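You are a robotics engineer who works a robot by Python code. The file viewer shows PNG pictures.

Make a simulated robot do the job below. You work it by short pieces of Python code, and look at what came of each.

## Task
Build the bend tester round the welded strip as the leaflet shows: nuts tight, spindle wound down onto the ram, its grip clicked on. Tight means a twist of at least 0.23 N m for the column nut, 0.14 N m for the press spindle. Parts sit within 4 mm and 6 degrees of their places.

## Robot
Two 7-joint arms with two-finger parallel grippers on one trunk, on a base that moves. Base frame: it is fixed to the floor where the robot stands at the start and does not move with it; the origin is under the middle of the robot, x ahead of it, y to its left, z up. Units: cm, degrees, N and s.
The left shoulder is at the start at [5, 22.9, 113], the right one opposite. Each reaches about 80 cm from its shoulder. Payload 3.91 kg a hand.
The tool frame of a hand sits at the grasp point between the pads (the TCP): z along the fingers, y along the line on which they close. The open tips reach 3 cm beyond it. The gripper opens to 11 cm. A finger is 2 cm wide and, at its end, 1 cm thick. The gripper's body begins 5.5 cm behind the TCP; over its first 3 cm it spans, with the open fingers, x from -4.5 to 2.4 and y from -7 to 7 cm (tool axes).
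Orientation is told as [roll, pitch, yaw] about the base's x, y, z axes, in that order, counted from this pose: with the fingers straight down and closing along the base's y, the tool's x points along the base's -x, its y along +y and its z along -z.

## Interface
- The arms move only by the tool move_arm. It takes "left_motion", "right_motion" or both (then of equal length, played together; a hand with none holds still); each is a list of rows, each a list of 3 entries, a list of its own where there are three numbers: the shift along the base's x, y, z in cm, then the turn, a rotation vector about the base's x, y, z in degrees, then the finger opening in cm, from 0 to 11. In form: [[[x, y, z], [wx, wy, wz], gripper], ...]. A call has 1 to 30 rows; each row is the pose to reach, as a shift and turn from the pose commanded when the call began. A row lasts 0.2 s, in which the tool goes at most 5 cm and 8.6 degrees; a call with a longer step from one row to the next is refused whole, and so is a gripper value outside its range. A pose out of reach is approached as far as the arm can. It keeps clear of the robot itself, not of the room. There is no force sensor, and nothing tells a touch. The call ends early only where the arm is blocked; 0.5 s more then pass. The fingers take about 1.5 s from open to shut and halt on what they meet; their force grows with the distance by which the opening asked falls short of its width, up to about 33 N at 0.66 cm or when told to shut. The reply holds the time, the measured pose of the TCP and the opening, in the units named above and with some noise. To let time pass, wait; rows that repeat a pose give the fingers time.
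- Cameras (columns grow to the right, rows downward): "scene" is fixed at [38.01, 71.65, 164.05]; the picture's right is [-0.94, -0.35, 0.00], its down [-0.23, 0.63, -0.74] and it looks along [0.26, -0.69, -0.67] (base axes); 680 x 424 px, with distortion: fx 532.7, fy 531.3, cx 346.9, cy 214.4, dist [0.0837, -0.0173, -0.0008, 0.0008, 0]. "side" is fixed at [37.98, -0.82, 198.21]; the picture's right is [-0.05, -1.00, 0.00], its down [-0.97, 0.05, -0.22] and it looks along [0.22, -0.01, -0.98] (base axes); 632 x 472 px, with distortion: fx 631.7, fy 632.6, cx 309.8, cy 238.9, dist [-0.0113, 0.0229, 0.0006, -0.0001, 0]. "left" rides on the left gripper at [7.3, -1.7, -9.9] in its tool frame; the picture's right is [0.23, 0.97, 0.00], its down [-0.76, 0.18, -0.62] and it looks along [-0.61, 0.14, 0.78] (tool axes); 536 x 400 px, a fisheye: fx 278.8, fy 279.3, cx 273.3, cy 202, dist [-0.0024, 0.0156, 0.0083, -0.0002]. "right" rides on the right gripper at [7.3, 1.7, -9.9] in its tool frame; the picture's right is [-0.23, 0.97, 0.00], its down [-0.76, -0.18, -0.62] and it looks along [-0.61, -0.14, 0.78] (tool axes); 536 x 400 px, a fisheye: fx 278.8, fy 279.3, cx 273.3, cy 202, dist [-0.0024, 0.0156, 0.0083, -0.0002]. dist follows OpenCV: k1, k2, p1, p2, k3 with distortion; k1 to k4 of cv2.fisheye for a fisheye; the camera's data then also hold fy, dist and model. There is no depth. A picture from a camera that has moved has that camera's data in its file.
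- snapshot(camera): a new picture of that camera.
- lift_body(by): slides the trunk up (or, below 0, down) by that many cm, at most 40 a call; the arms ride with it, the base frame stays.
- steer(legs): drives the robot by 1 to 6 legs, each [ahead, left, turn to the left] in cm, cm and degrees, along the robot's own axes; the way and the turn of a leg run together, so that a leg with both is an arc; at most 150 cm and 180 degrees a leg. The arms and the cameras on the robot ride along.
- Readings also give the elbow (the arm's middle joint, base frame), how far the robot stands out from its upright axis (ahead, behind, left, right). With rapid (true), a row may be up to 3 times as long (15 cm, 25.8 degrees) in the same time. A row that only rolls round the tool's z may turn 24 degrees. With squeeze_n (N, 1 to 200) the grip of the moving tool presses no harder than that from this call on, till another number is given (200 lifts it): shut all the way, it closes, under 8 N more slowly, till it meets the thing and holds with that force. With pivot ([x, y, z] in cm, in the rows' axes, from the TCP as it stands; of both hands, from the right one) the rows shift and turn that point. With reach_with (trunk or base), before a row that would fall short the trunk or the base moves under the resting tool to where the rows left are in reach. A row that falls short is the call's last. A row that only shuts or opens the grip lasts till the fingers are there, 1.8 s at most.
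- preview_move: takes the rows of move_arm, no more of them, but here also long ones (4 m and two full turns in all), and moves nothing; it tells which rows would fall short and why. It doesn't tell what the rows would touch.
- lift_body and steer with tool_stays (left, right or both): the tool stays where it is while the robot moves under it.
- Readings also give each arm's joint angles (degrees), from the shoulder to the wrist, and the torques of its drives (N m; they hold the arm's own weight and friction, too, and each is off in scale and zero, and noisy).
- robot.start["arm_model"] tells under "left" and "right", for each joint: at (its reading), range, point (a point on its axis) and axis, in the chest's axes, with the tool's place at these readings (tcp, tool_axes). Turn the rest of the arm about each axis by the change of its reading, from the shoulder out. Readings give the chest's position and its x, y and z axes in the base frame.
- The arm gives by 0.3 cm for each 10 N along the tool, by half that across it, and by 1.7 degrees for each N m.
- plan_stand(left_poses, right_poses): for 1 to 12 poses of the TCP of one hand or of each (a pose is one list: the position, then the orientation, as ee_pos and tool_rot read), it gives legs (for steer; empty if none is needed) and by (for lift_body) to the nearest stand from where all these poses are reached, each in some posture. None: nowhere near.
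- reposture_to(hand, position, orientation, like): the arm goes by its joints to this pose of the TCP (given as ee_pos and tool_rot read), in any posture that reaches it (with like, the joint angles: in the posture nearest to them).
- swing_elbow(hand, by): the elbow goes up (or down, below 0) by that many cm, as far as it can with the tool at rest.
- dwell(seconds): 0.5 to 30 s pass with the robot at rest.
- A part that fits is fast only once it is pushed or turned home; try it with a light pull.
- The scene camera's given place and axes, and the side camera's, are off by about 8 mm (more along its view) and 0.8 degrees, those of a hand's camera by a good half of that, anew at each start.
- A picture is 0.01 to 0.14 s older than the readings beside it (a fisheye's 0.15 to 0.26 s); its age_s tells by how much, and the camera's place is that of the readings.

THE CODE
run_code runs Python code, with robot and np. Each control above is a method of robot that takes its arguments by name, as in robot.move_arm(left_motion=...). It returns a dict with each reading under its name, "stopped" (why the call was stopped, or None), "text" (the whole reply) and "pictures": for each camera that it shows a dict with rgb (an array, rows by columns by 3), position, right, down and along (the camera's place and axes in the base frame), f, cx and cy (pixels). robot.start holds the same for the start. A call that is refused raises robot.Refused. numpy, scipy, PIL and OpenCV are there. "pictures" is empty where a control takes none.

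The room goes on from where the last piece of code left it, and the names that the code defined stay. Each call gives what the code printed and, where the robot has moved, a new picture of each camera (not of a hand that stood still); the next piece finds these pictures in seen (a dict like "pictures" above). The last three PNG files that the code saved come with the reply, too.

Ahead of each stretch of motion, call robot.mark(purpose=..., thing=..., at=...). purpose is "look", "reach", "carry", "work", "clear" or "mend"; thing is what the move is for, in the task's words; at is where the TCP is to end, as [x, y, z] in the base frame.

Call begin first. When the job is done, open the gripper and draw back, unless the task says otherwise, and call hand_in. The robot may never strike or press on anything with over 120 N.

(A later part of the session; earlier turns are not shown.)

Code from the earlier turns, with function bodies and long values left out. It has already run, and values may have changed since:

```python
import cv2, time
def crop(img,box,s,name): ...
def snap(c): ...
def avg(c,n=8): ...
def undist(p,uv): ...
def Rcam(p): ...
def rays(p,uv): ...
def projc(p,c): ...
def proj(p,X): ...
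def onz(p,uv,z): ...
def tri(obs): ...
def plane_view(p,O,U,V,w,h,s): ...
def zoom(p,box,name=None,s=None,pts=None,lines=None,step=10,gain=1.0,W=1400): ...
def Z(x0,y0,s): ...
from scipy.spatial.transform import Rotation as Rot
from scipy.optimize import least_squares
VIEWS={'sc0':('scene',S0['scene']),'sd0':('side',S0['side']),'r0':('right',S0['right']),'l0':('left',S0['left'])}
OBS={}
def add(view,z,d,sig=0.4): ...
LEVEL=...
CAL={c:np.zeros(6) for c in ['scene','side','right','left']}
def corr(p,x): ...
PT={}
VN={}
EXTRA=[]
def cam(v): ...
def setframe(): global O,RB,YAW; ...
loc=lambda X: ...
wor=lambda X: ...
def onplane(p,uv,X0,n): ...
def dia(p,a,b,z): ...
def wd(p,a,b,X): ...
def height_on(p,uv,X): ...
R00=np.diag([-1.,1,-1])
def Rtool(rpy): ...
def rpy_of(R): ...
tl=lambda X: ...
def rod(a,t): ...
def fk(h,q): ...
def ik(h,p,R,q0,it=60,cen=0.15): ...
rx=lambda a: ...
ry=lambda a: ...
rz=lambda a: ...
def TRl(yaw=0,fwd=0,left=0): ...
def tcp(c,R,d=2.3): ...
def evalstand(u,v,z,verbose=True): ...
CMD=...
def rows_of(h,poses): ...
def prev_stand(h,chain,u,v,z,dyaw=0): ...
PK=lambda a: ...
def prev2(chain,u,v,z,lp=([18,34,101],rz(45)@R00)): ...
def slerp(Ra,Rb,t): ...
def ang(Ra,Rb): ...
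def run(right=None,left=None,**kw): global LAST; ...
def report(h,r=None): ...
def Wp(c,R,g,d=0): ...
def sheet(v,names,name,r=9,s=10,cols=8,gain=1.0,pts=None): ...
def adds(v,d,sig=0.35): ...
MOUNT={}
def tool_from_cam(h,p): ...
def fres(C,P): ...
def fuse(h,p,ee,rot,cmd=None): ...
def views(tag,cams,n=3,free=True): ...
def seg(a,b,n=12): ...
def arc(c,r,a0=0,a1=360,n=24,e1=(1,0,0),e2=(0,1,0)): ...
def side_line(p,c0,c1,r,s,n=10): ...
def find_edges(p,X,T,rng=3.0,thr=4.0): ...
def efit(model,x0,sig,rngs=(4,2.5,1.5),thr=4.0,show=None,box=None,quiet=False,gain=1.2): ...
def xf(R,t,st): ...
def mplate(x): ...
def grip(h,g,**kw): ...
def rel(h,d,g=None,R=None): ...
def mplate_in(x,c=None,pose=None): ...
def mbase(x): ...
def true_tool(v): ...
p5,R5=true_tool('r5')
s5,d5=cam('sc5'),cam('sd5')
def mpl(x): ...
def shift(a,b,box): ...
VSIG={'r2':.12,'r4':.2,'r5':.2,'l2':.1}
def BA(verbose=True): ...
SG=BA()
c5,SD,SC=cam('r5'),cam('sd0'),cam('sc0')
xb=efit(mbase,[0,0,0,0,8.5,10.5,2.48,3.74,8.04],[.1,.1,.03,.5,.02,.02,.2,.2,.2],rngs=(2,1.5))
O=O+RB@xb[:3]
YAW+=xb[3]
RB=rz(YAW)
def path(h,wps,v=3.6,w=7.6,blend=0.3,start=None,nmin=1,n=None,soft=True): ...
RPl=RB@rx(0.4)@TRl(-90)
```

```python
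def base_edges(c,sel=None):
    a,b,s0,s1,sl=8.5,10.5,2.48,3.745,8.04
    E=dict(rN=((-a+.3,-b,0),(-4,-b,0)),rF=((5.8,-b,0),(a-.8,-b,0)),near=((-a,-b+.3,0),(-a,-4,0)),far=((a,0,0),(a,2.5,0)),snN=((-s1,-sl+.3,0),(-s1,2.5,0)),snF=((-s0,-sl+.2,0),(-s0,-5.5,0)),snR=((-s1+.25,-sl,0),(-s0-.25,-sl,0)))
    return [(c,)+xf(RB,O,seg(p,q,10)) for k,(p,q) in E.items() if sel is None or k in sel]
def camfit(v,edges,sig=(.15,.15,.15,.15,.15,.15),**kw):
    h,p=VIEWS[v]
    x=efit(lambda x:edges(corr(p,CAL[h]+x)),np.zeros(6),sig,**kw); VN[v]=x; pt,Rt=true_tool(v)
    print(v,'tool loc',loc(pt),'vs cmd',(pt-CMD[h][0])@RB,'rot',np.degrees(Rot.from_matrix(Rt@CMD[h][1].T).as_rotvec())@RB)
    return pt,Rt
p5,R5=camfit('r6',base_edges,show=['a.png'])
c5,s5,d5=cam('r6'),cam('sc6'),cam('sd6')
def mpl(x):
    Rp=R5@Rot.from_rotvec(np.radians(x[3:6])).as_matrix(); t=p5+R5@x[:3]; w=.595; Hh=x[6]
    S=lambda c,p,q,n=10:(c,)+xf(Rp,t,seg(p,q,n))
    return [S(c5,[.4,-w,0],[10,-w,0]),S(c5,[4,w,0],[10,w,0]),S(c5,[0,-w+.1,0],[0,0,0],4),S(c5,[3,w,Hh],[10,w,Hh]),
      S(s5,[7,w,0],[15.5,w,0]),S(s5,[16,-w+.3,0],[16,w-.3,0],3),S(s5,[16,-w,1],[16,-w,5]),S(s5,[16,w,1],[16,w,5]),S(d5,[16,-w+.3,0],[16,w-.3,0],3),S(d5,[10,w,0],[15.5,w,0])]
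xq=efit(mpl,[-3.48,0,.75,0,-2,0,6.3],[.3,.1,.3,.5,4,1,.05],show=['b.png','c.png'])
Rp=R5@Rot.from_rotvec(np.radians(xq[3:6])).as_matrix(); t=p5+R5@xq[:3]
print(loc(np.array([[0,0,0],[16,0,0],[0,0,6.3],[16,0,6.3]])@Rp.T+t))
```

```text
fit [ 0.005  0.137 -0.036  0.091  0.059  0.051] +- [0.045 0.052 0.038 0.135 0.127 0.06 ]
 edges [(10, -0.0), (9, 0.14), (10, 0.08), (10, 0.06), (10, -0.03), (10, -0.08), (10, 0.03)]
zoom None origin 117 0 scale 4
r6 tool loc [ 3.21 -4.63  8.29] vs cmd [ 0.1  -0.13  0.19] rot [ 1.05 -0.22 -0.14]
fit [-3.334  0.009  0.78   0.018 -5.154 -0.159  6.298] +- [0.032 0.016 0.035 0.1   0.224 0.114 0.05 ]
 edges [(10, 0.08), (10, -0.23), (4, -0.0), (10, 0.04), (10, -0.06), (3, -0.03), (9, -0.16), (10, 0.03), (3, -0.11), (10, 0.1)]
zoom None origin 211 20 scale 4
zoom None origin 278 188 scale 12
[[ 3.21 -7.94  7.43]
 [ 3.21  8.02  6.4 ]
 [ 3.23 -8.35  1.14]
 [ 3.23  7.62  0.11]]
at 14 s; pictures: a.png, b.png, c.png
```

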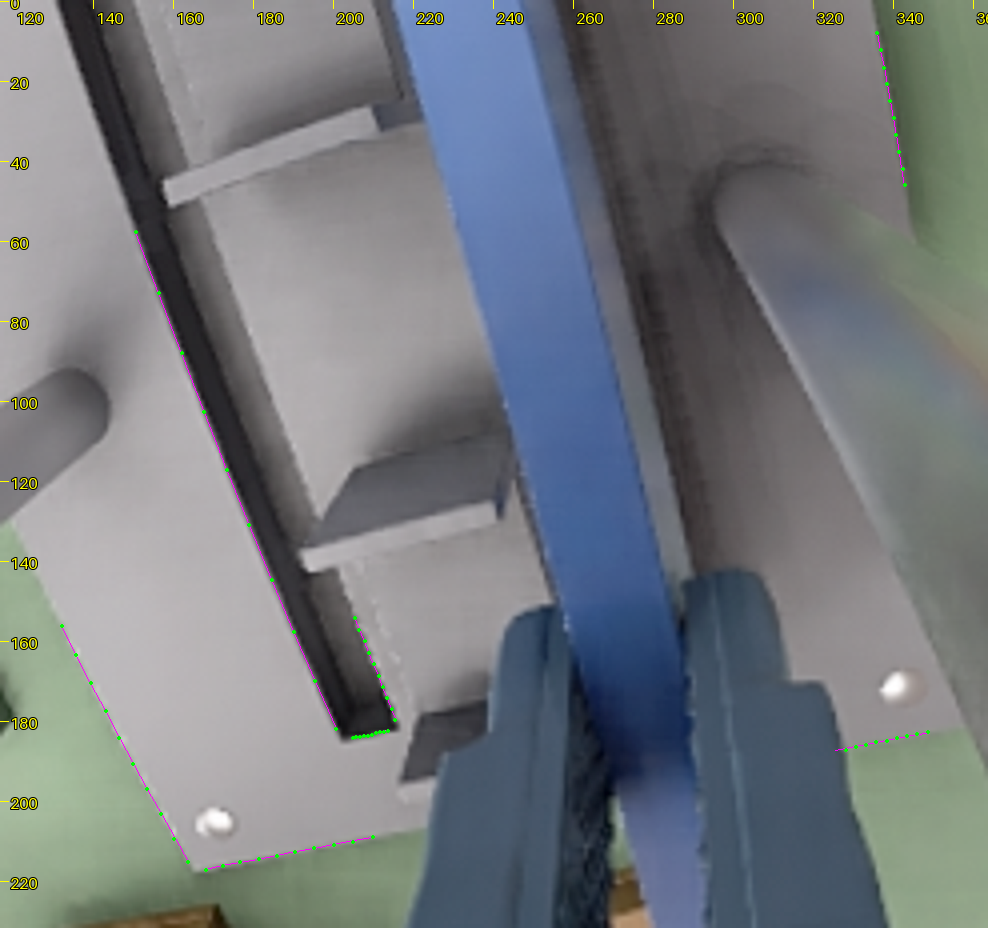

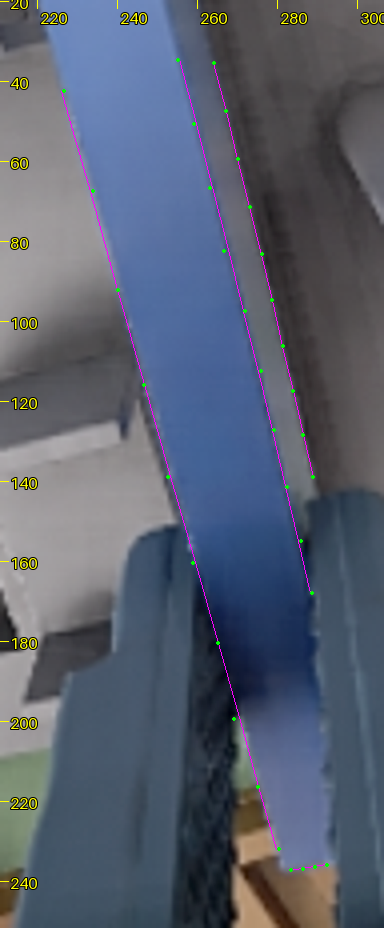

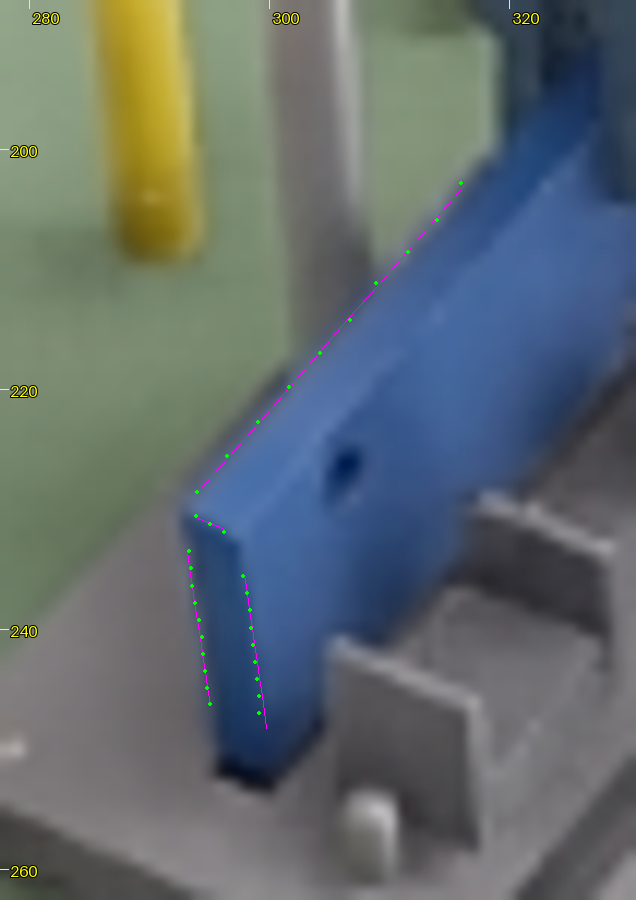

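```python
robot.mark(purpose='mend',thing='side plate',at=wor([3.11,-4.55,7.3]).tolist())
RPl=RB@TRl(-90)
run(right=path('right',[(wor([3.14,-4.52,7.3]),RPl,0)],v=0.4))
views('7',['right','scene','side'])
def platefit(tag,x0,show=None,edges=base_edges):
    global p5,R5,c5,s5,d5
    p5,R5=camfit('r'+tag,edges)
    c5,s5,d5=cam('r'+tag),cam('sc'+tag),cam('sd'+tag)
    xq=efit(mpl,x0,[.15,.05,.15,.5,3,1,.03],show=show)
    Rp=R5@Rot.from_rotvec(np.radians(xq[3:6])).as_matrix(); t=p5+R5@xq[:3]
    print(loc(np.array([[0,0,0],[16,0,0],[0,0,6.3],[16,0,6.3]])@Rp.T+t)); return xq
xq=platefit('7',[-3.42,0,1.05,0,-.5,0,6.3],['a.png','b.png'])
```

```text
right loc [ 3.32 -4.56  7.46] err [ 0.18 -0.04  0.16] rot err [ 0.6  -0.1  -0.23] grip 1.19 q [91.9, 10.4, -102.6, 63.1, -82.5, 79.4, -38.0] tau [14.81, -1.14, 3.22, -0.08, 0.07, -0.14, -0.04] t 15.0
fit [-0.005  0.068  0.019  0.033  0.042  0.074] +- [0.041 0.043 0.035 0.115 0.12  0.057]
 edges [(10, -0.06), (9, 0.04), (10, -0.01), (10, -0.02), (10, -0.0), (10, -0.05), (10, 0.03)]
r7 tool loc [ 3.25 -4.6   7.47] vs cmd [ 0.11 -0.08  0.17] rot [ 0.68 -0.24 -0.22]
fit [-3.446 -0.01   1.104 -0.066 -0.48  -0.079  6.301] +- [0.028 0.019 0.031 0.102 0.198 0.12  0.03 ]
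 edges [(10, 0.1), (10, -0.07), (4, 0.06), (10, -0.02), (10, -0.15), (3, -0.03), (9, -0.07), (10, 0.16), (3, 0.01), (10, 0.08)]
zoom None origin 209 14 scale 3
zoom None origin 278 190 scale 12
[[ 3.23 -8.03  6.33]
 [ 3.27  7.97  6.38]
 [ 3.26 -8.01  0.03]
 [ 3.3   7.99  0.08]]
at 15 s; pictures: scene, right, side, a.png, b.png
```

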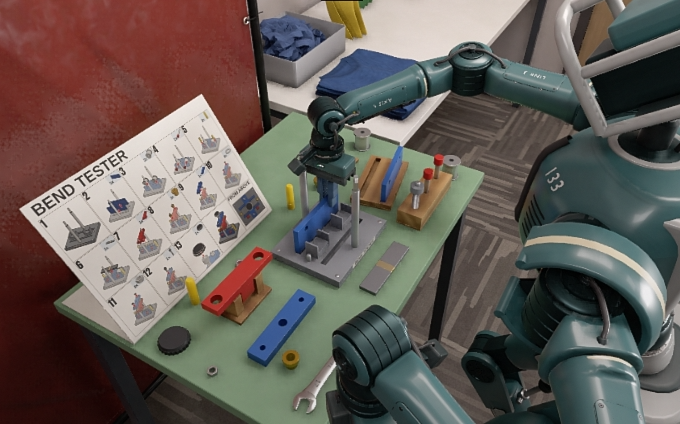

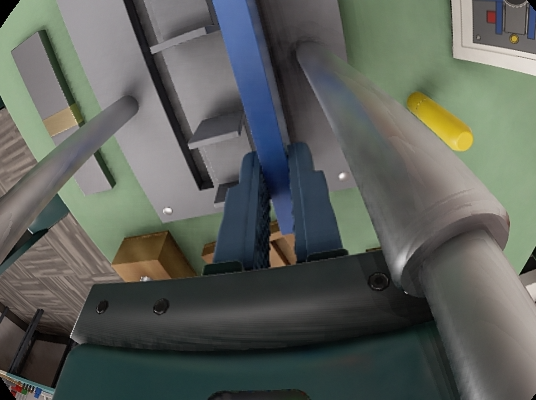

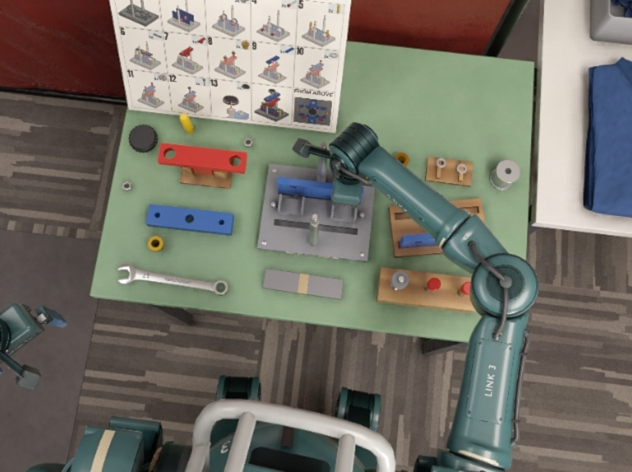

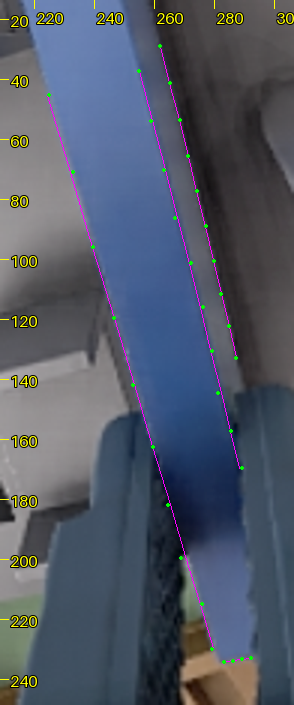

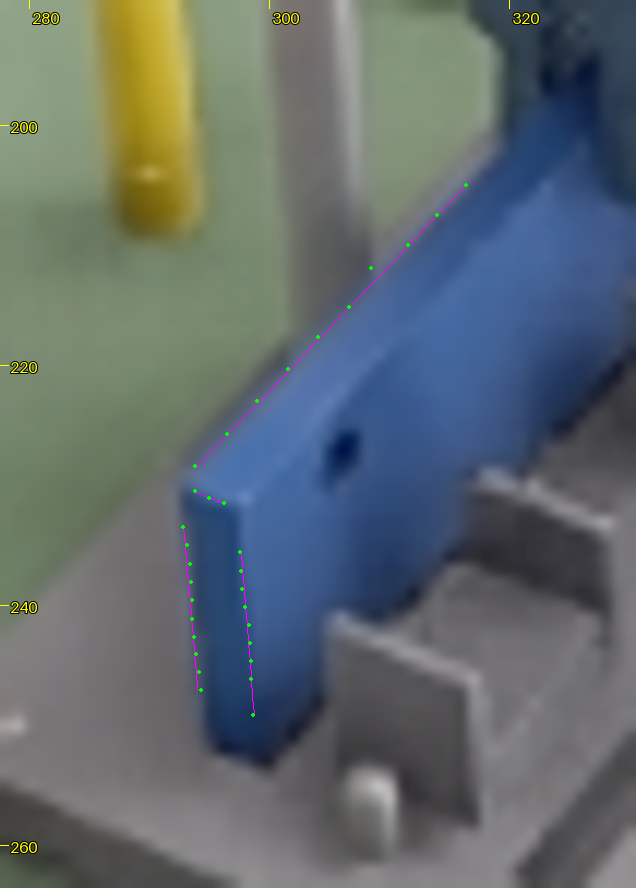

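```python
robot.mark(purpose='carry',thing='side plate',at=wor([3.0,-4.55,5.9]).tolist())
RPl=RB@rz(0.2)@TRl(-90)
run(right=[(wor([3.04,-4.52,7.3]),RPl,0),(wor([2.97,-4.52,7.25]),RPl,0),(wor([2.93,-4.52,7.15]),RPl,0),(wor([2.95,-4.52,7.0]),RPl,0),(wor([2.96,-4.52,6.95]),RPl,0)])
views('8',['right','scene','side'])
xq=platefit('8',xq,['a.png','b.png'])
```

```text
right loc [ 3.2  -4.62  7.46] err [ 0.24 -0.1   0.51] rot err [ 0.6  -0.6  -0.33] grip 1.19 q [92.0, 10.6, -102.7, 63.7, -82.8, 79.1, -37.6] tau [10.42, -0.65, 1.7, 0.13, 0.36, 0.0, -0.27] t 16.1
fit [-0.052  0.086 -0.093  0.101  0.075  0.078] +- [0.045 0.051 0.039 0.135 0.133 0.058]
 edges [(10, 0.03), (9, 0.08), (10, 0.08), (10, -0.02), (10, -0.04), (10, -0.01), (10, -0.0)]
r8 tool loc [ 3.12 -4.56  7.46] vs cmd [ 0.16 -0.04  0.51] rot [ 0.63 -0.75 -0.3 ]
fit [-3.45  -0.012  1.111 -0.088 -0.406  0.001  6.301] +- [0.028 0.018 0.032 0.099 0.201 0.118 0.03 ]
 edges [(10, 0.05), (10, -0.07), (4, 0.1), (10, -0.01), (10, -0.12), (3, -0.02), (8, 0.05), (10, 0.16), (3, 0.1), (10, 0.06)]
zoom None origin 210 14 scale 3
zoom None origin 278 190 scale 12
[[ 3.12 -8.    6.31]
 [ 3.15  8.    6.37]
 [ 3.21 -7.98  0.01]
 [ 3.24  8.02  0.07]]
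at 16 s; pictures: scene, side, a.png, b.png
```

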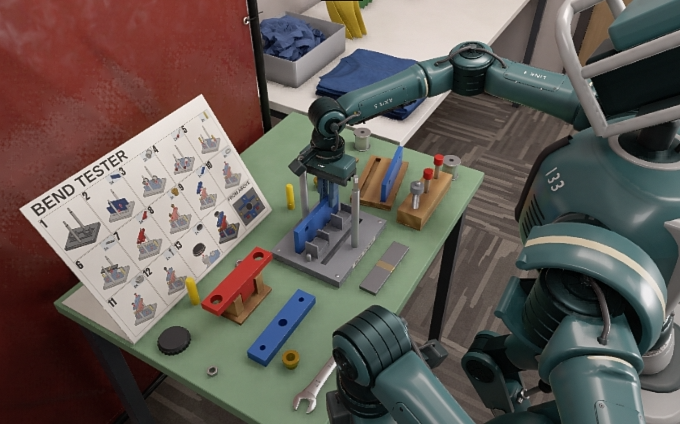

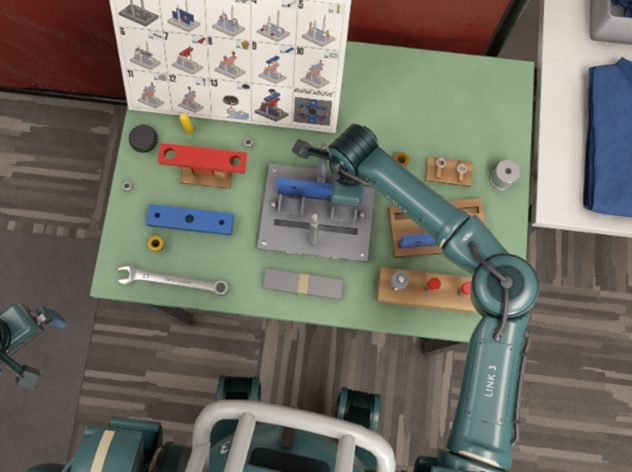

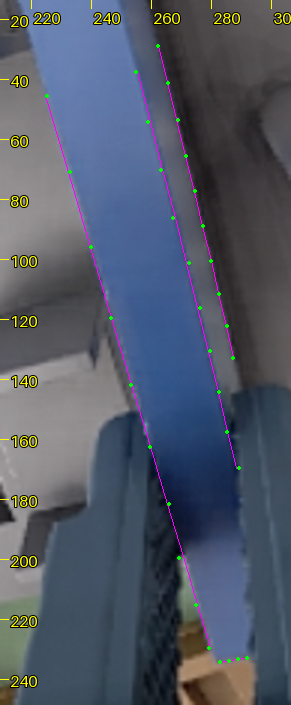

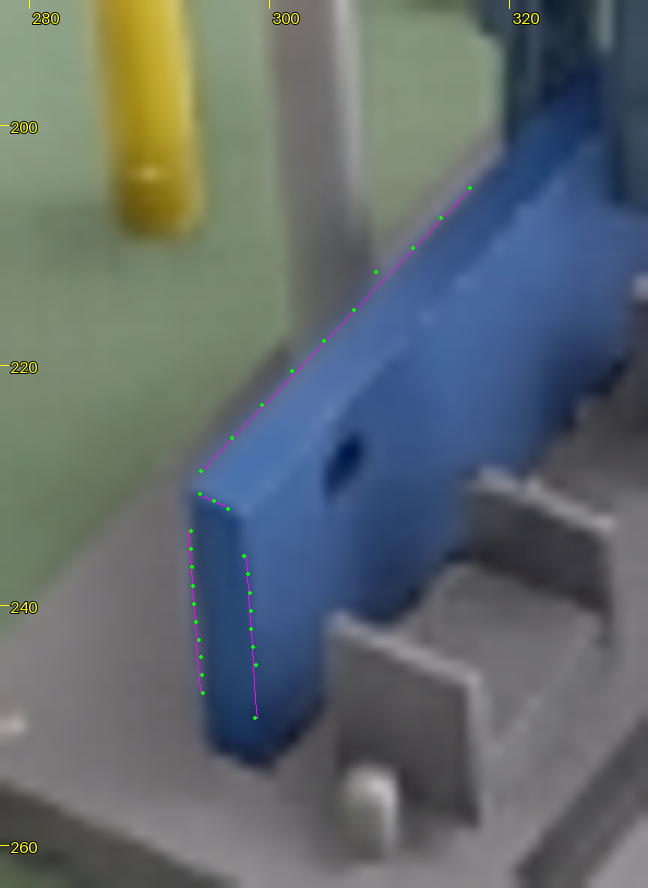

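```python
RPl=RB@rz(0.25)@TRl(-90)
run(right=[(wor([2.96,-4.55,7.35]),RPl,0),(wor([2.95,-4.55,7.45]),RPl,0),(wor([2.95,-4.55,7.42]),RPl,0),(wor([2.96,-4.55,7.25]),RPl,0),(wor([2.97,-4.55,7.05]),RPl,0),(wor([2.97,-4.55,7.0]),RPl,0)])
views('9',['right','scene','side'])
xq=platefit('9',xq,['a.png','b.png'])
```

```text
right loc [ 3.1  -4.62  7.58] err [ 0.13 -0.07  0.58] rot err [ 0.5  -0.5  -0.18] grip 1.19 q [92.0, 10.7, -102.6, 63.9, -82.8, 79.1, -37.6] tau [11.97, -0.41, 1.91, 0.19, 0.34, 0.13, -0.09] t 17.4
fit [ 0.019  0.04  -0.046  0.076  0.109  0.05 ] +- [0.048 0.048 0.039 0.126 0.142 0.056]
 edges [(10, 0.0), (10, 0.02), (10, 0.17), (10, 0.03), (10, -0.05), (10, -0.08), (10, -0.0)]
r9 tool loc [ 3.08 -4.56  7.48] vs cmd [ 0.11 -0.01  0.48] rot [ 0.54 -0.6  -0.13]
fit [-3.462 -0.018  1.133 -0.123 -0.299  0.033  6.302] +- [0.028 0.017 0.031 0.1   0.197 0.115 0.03 ]
 edges [(10, 0.09), (10, -0.1), (4, 0.04), (10, -0.0), (10, -0.12), (3, 0.01), (9, -0.03), (10, 0.11), (3, 0.02), (10, 0.02)]
zoom None origin 210 14 scale 3
zoom None origin 279 190 scale 12
[[ 3.08 -8.01  6.31]
 [ 3.06  7.99  6.38]
 [ 3.16 -7.99  0.01]
 [ 3.14  8.01  0.08]]
at 17 s; pictures: scene, side, a.png, b.png
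```

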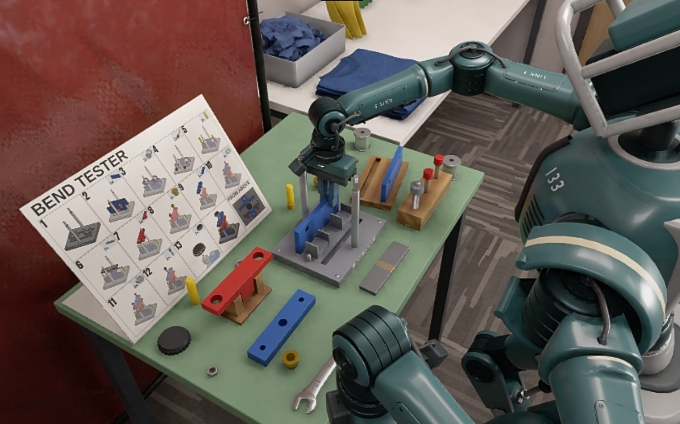

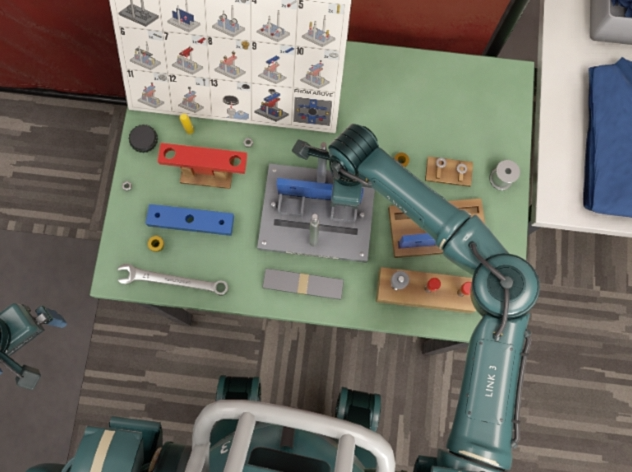

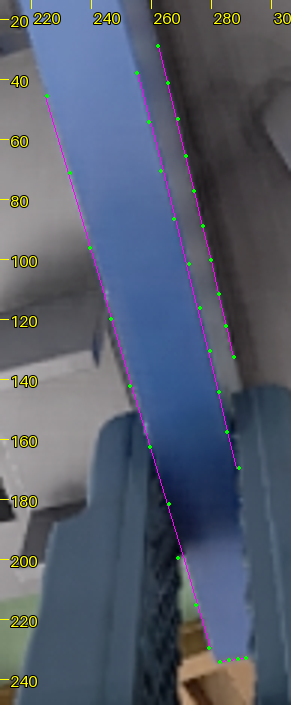

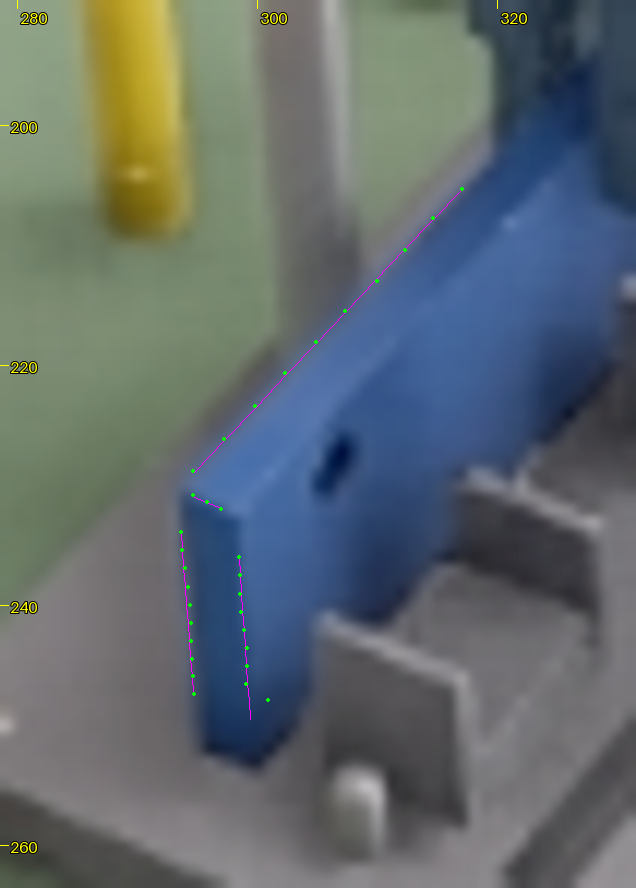

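```python
c=cam('r9'); c=dict(c,rgb=avg('right',8)['rgb'])
zoom(c,(230,0,320,160),'a.png',s=8,gain=1.6,pts=proj(c,wor([[3.745,v,0] for v in(-3,-1,1,2.5)])))
c=cam('sc9'); c=dict(c,rgb=avg('scene',8)['rgb'])
zoom(c,(285,195,345,265),'b.png',s=16,gain=1.5,pts=proj(c,wor([[2.48,v,0] for v in(-8.04,-4,0,2,8.04)]+[[3.745,8.04,0]])))
c=cam('sd9'); c=dict(c,rgb=avg('side',8)['rgb'])
zoom(c,(265,165,345,215),'c.png',s=16,gain=1.3,pts=proj(c,wor([[2.48,v,0] for v in(-8.04,-4,0,2,8.04)]+[[3.745,8.04,0]])))
```

```text
zoom a.png origin 230 0 scale 8
zoom b.png origin 285 195 scale 16
zoom c.png origin 265 165 scale 16
at 17 s; pictures: a.png, b.png, c.png
```

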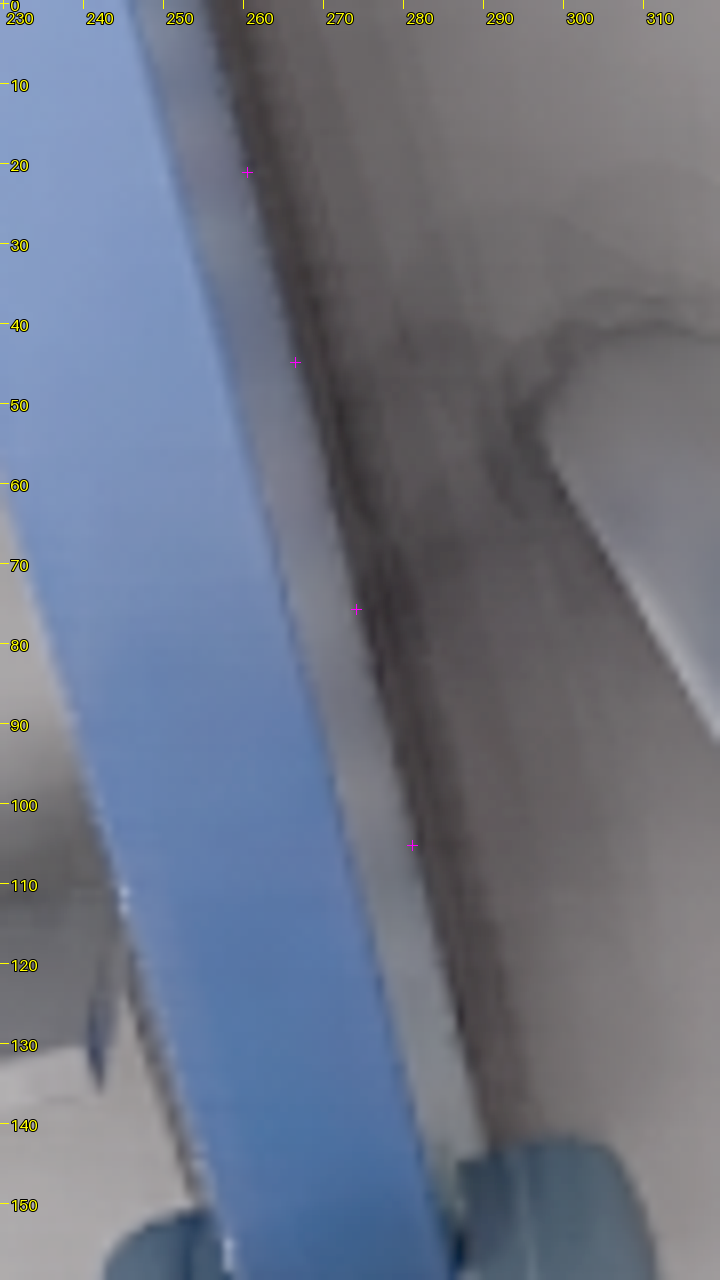

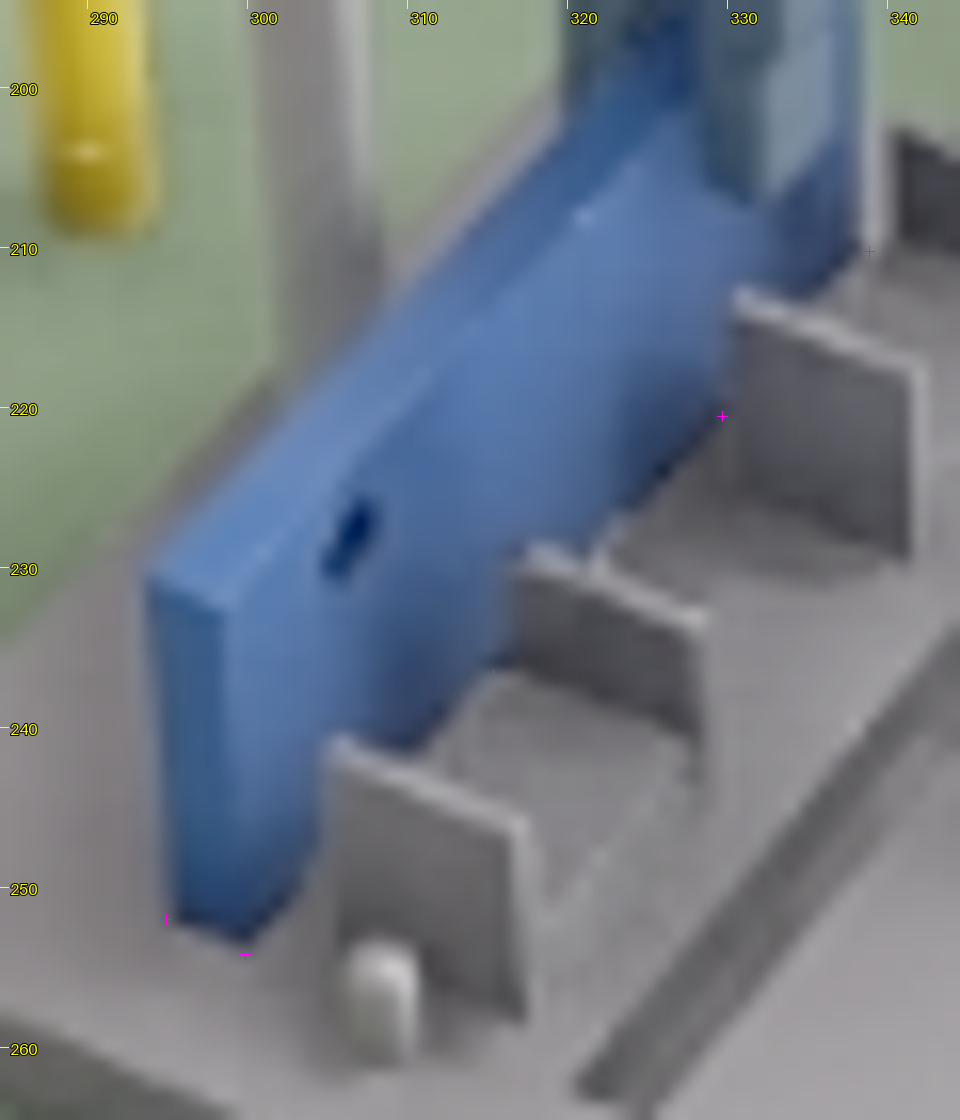

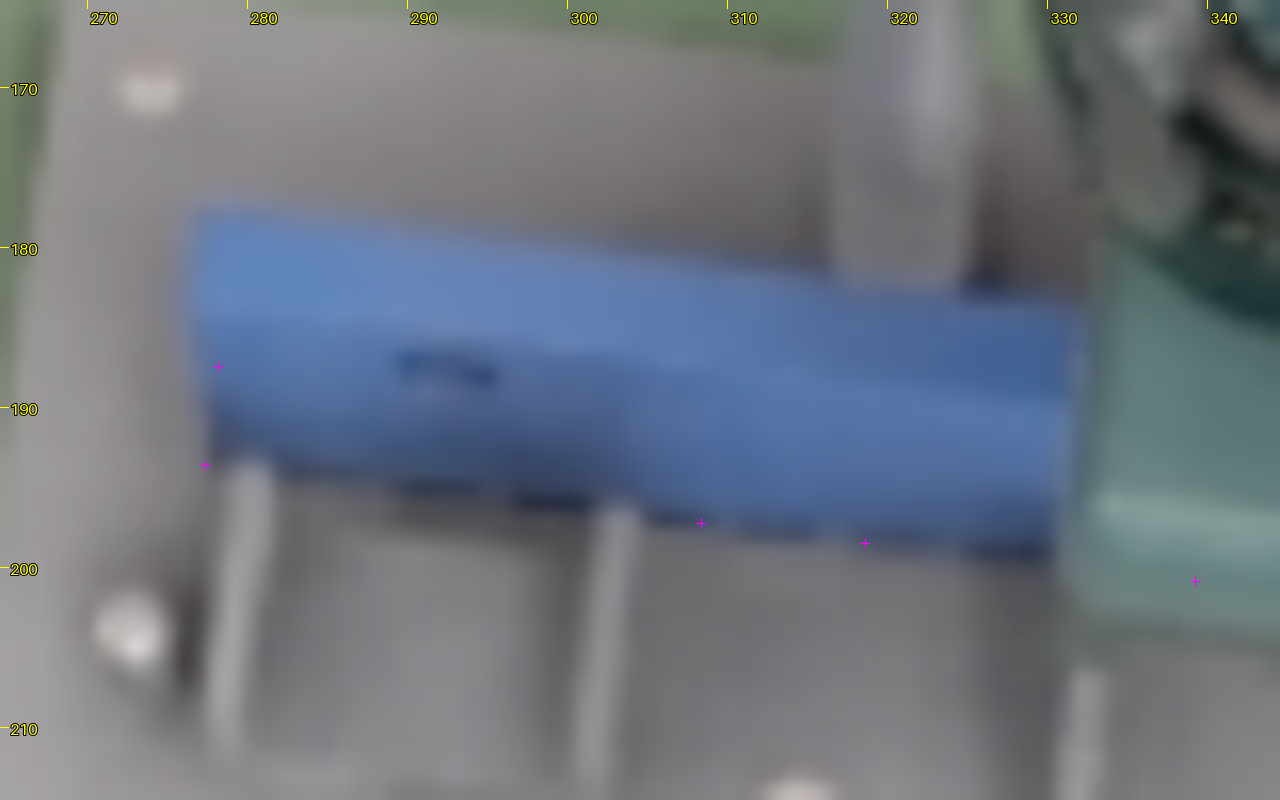

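```python
run(right=[(wor([2.93,-4.55,7.33]),RPl,0),(wor([2.89,-4.58,7.38]),RPl,0),(wor([2.87,-4.60,7.36]),RPl,0),(wor([2.86,-4.55,7.33]),RPl,0),(wor([2.86,-4.50,7.3]),RPl,0),(wor([2.88,-4.53,7.15]),RPl,0),(wor([2.89,-4.54,7.1]),RPl,0)])
views('10',['right','scene','side'])
xq=platefit('10',xq,['a.png','b.png'])
```

```text
right loc [ 3.15 -4.47  7.  ] err [ 0.26  0.07 -0.1 ] rot err [ 0.4  -0.5  -0.18] grip 1.19 q [91.7, 10.6, -102.9, 64.1, -83.1, 78.9, -37.3] tau [16.2, -0.13, 4.06, -0.26, 0.85, 0.47, -0.18] t 19.1
fit [-0.038  0.064 -0.014  0.006  0.031  0.037] +- [0.039 0.042 0.034 0.112 0.118 0.054]
 edges [(10, 0.06), (10, -0.0), (10, 0.12), (10, 0.05), (10, -0.02), (10, -0.12), (10, -0.06)]
r10 tool loc [ 3.01 -4.54  7.09] vs cmd [ 0.12 -0.   -0.01] rot [ 0.31 -0.53 -0.12]
fit [-3.449 -0.016  1.12  -0.071 -0.591 -0.028  6.302] +- [0.028 0.018 0.032 0.095 0.197 0.109 0.03 ]
 edges [(10, -0.12), (10, 0.15), (4, -0.0), (10, -0.02), (10, -0.08), (3, 0.1), (9, -0.04), (10, 0.01), (3, 0.03), (10, -0.02)]
zoom None origin 210 14 scale 3
zoom None origin 279 192 scale 12
[[ 3.02 -7.98  5.95]
 [ 2.97  8.02  5.87]
 [ 3.08 -8.01 -0.35]
 [ 3.04  7.99 -0.43]]
at 19 s; pictures: scene, right, side, a.png, b.png
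```

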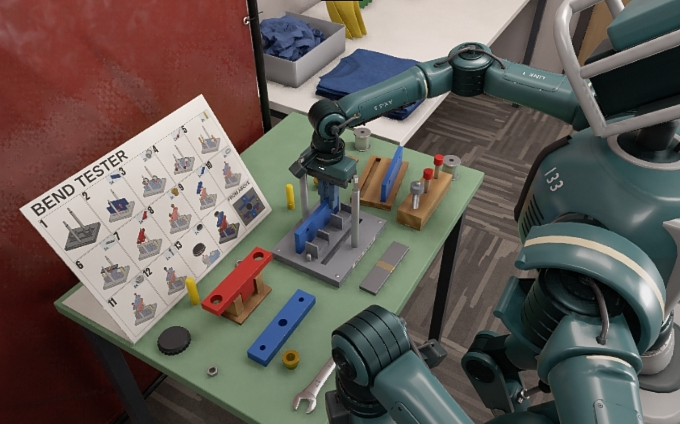

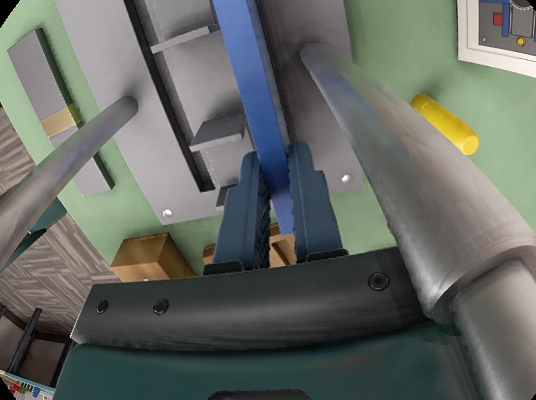

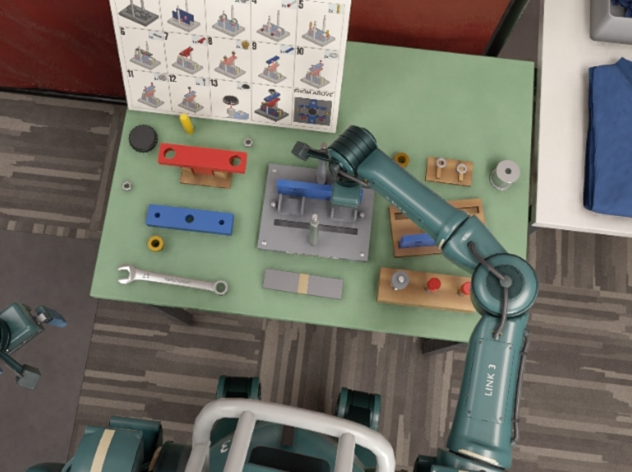

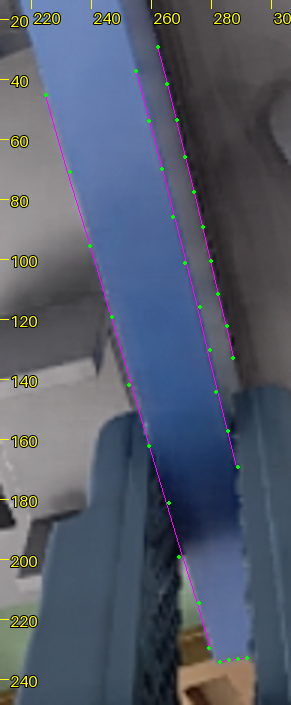

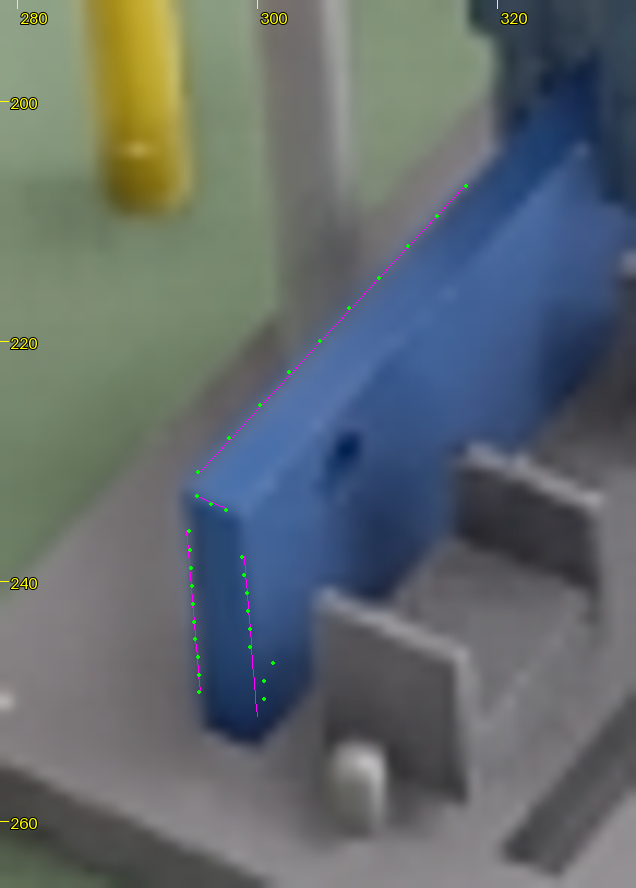

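```python
robot.mark(purpose='work',thing='side plate',at=wor([3.0,-4.54,5.9]).tolist())
RPl=RB@rz(0.15)@TRl(-90)
run(right=path('right',[(wor([2.99,-4.54,6.8]),RPl,0),(wor([2.99,-4.54,5.6]),RPl,0)],v=0.5))
views('11',['right','scene','side'],free=False)
xq=platefit('11',xq,['a.png','b.png'])
```

```text
right loc [ 3.09 -4.49  6.17] err [0.1  0.05 0.57] rot err [ 0.4  -0.1  -0.08] grip 1.19 q [90.5, 10.0, -103.1, 62.7, -83.3, 78.4, -38.1] tau [12.81, -0.54, 2.37, 0.28, 0.17, -0.29, -0.07] t 20.6
fit [-0.036  0.03   0.097  0.117  0.131  0.026] +- [0.048 0.05  0.041 0.136 0.152 0.053]
 edges [(10, 0.01), (10, 0.01), (10, 0.16), (10, 0.01), (10, -0.03), (10, -0.11), (10, 0.02)]
r11 tool loc [ 3.07 -4.57  6.07] vs cmd [ 0.08 -0.03  0.47] rot [ 0.48 -0.19 -0.02]
fit [-3.456 -0.029  1.116 -0.271 -0.309  0.106  6.303] +- [0.029 0.017 0.033 0.104 0.2   0.107 0.03 ]
 edges [(10, -0.16), (10, 0.25), (4, 0.04), (10, 0.02), (10, -0.15), (3, 0.01), (7, 0.03), (10, 0.09), (3, 0.2), (10, 0.03)]
zoom None origin 210 14 scale 3
zoom None origin 279 195 scale 12
[[ 3.05 -8.02  4.92]
 [ 3.05  7.98  4.97]
 [ 3.1  -8.   -1.38]
 [ 3.1   8.   -1.33]]
at 21 s; pictures: scene, right, side, a.png, b.png
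```

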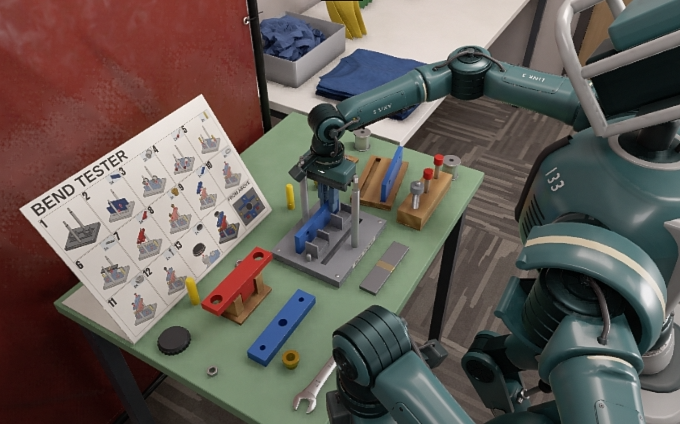

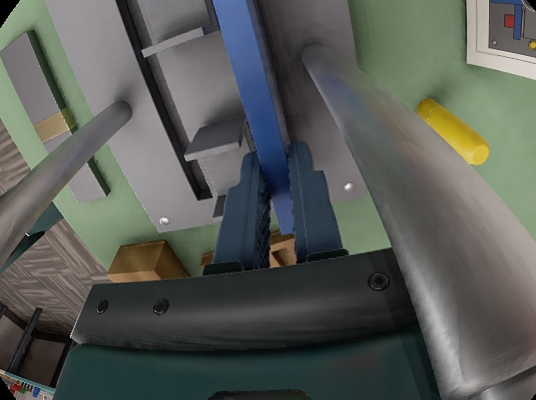

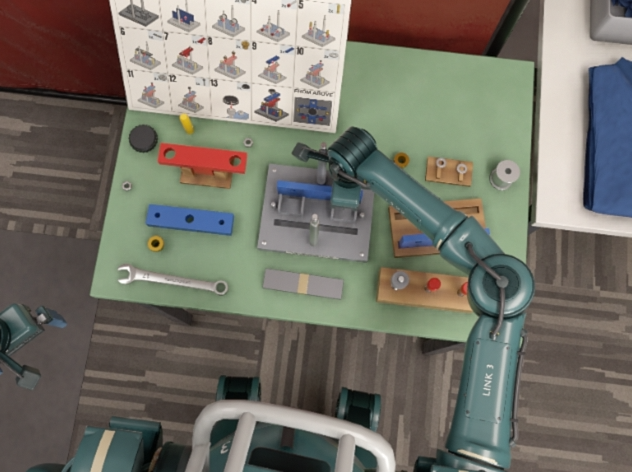

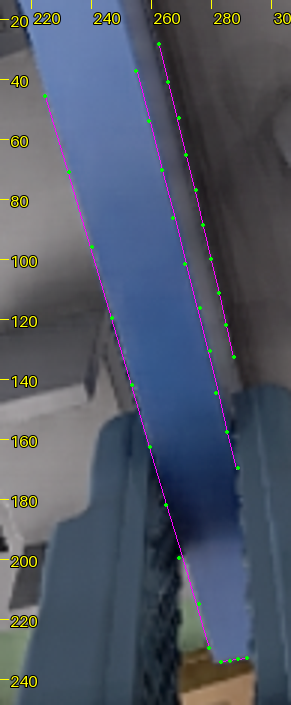

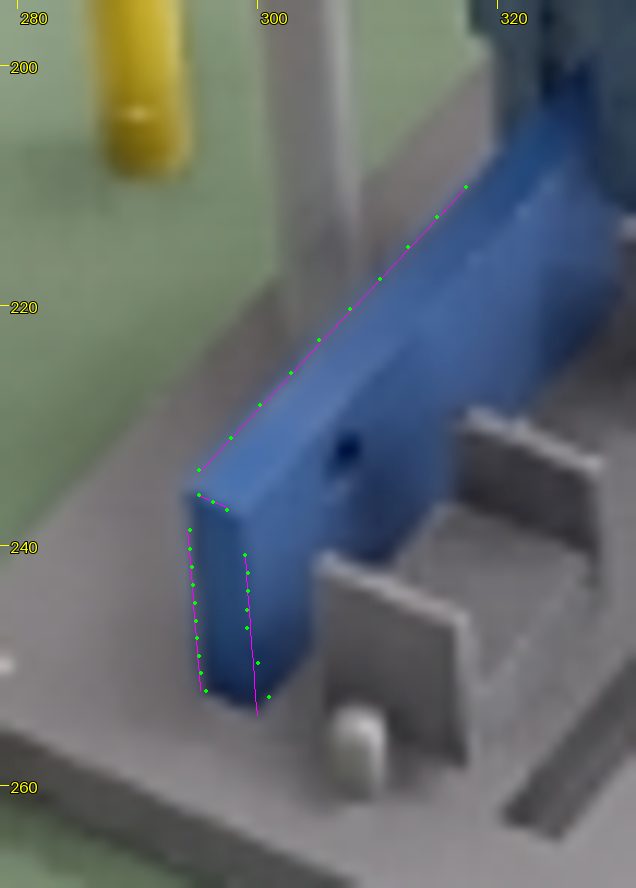

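```python
c11,c6=cam('r11'),cam('r6')
def mdet(x):
    M=[]
    dep,wz,wi,wo,wu=x[:5]; cu,cv,cr,nu,nv=x[5:10]
    for c in (c11,c6):
        S=lambda p,q,n=8:(c,)+xf(RB,O,seg(p,q,n))
        M+=[S((-3.745,-7,-dep),(-3.745,2,-dep)),S((-1.2,-wi,wz),(1.2,-wi,wz)),S((-1.2,-wo,wz),(1.2,-wo,wz)),S((-1.2,wi,wz),(1.2,wi,wz)),S((-1.2,wo,wz),(1.2,wo,wz)),S((-1.2,-wi,0),(1.2,-wi,0))]
        for s in(-1,1):
            M+=[(c,)+side_line(c,wor([cu,cv,3]),wor([cu,cv,11]),cr,s),(c,)+side_line(c,wor([nu,nv,3]),wor([nu,nv,11]),cr,s)]
    return M
xd=efit(mdet,[1.4,3.6,2.7,3.05,1.5,6.15,0,.75,-6.15,0],[.5,.3,.2,.2,.1,.2,.2,.1,.2,.2],show=['a.png','b.png'])
```

```text
fit [ 1.395  3.658  2.649  3.001  1.5    6.147  0.082  0.773 -5.91   0.055] +- [0.021 0.016 0.005 0.006 0.1   0.034 0.053 0.016 0.217 0.052]
 edges [(7, 0.15), (8, -0.09), (8, -0.14), (8, -0.19), (8, -0.03), (6, -0.32), (8, -0.08), (10, 0.01), (10, -0.12), (8, 0.08), (8, -0.1), (8, 0.02), (8, 0.29), (8, 0.01), (8, 0.21), (8, -0.07), (6, 0.27), (10, -0.12), (10, 0.13), (10, -0.06)]
zoom None origin 0 14 scale 2
zoom None origin 9 13 scale 2
at 21 s; pictures: a.png, b.png
```

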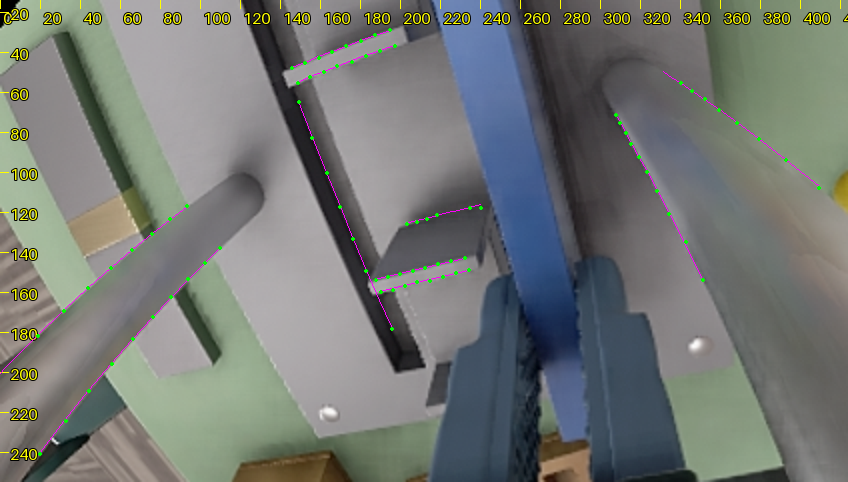

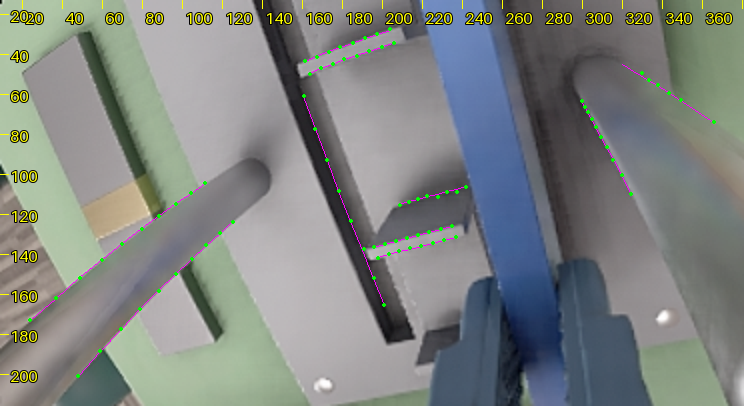

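```python
c4,c3,c2=cam('r4'),cam('r3'),cam('r2')
def mplate(x):
    t=x[:3];R=rz(x[3]);w=.593
    M=[]
    for c,l0_,l in((c4,.4,9),(c3,3,10),(c2,2,9)):
        M+=[(c,)+xf(R,t,seg([-w,l0_,0],[-w,l,0])),(c,)+xf(R,t,seg([w,l0_,0],[w,l,0]))]
    M+=[(c4,)+xf(R,t,seg([-w+.15,0,0],[w-.15,0,0],6))]
    return M
xn=efit(mplate,np.r_[(PT['pnRF']+PT['pnRN'])/2,2.2],[.2,.1,.05,1]); print(loc(xn[:3]))
robot.mark(purpose='clear',thing='side plate',at=wor([3,-4.5,13.5]).tolist())
run(right=[rel('right',[0,0,0.45]),]); grip('right',2.3)
RP=rz(xn[3]-90)@R00
pg=xn[:3]+rz(xn[3])@[0,3.5,2.85-2.8]
robot.mark(purpose='reach',thing='side plate',at=pg.tolist())
run(right=path('right',[(wor([3,-4.55,13.5]),RPl,2.4),(wor([1,-12,13.5]),RPl,3),(pg+[0,0,7.5],RP,3.2),(pg+[0,0,4.0],RP,3.2)]))
views('12',['right','scene','side'])
```

```text
fit [ 63.725 -35.475  86.874   2.159] +- [0.012 0.02  0.022 0.086]
 edges [(12, -0.15), (12, -0.02), (12, -0.05), (12, 0.03), (12, -0.04), (12, 0.07), (6, -0.02)]
[ -1.31 -31.77   4.94]
right loc [ 3.09 -4.49  6.17] err [0.1  0.05 0.12] rot err [ 0.4  -0.1  -0.08] grip 1.19 q [90.6, 10.1, -103.1, 62.9, -83.3, 78.5, -38.0] tau [16.79, -0.07, 3.66, 0.07, 0.05, -0.1, -0.05] t 21.1
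right loc [ 2.99 -4.61  6.05] err [-0.   -0.07  0.  ] rot err [-0.1  -0.3   0.02] grip 2.27 q [90.6, 10.0, -103.3, 63.0, -83.6, 78.4, -37.7] tau [16.83, -0.69, 3.69, -0.42, 0.03, -0.04, -0.03] t 21.7
right loc [ -1.96 -28.36   9.05] err [ 0.07 -0.02  0.06] rot err [-0.22  0.06  0.04] grip 3.12 q [96.3, 49.8, -104.8, 90.1, -85.9, 80.2, -62.3] tau [13.55, -0.31, 4.66, 0.01, 0.06, -0.02, -0.1] t 24.7
at 25 s; pictures: scene, right, side
```

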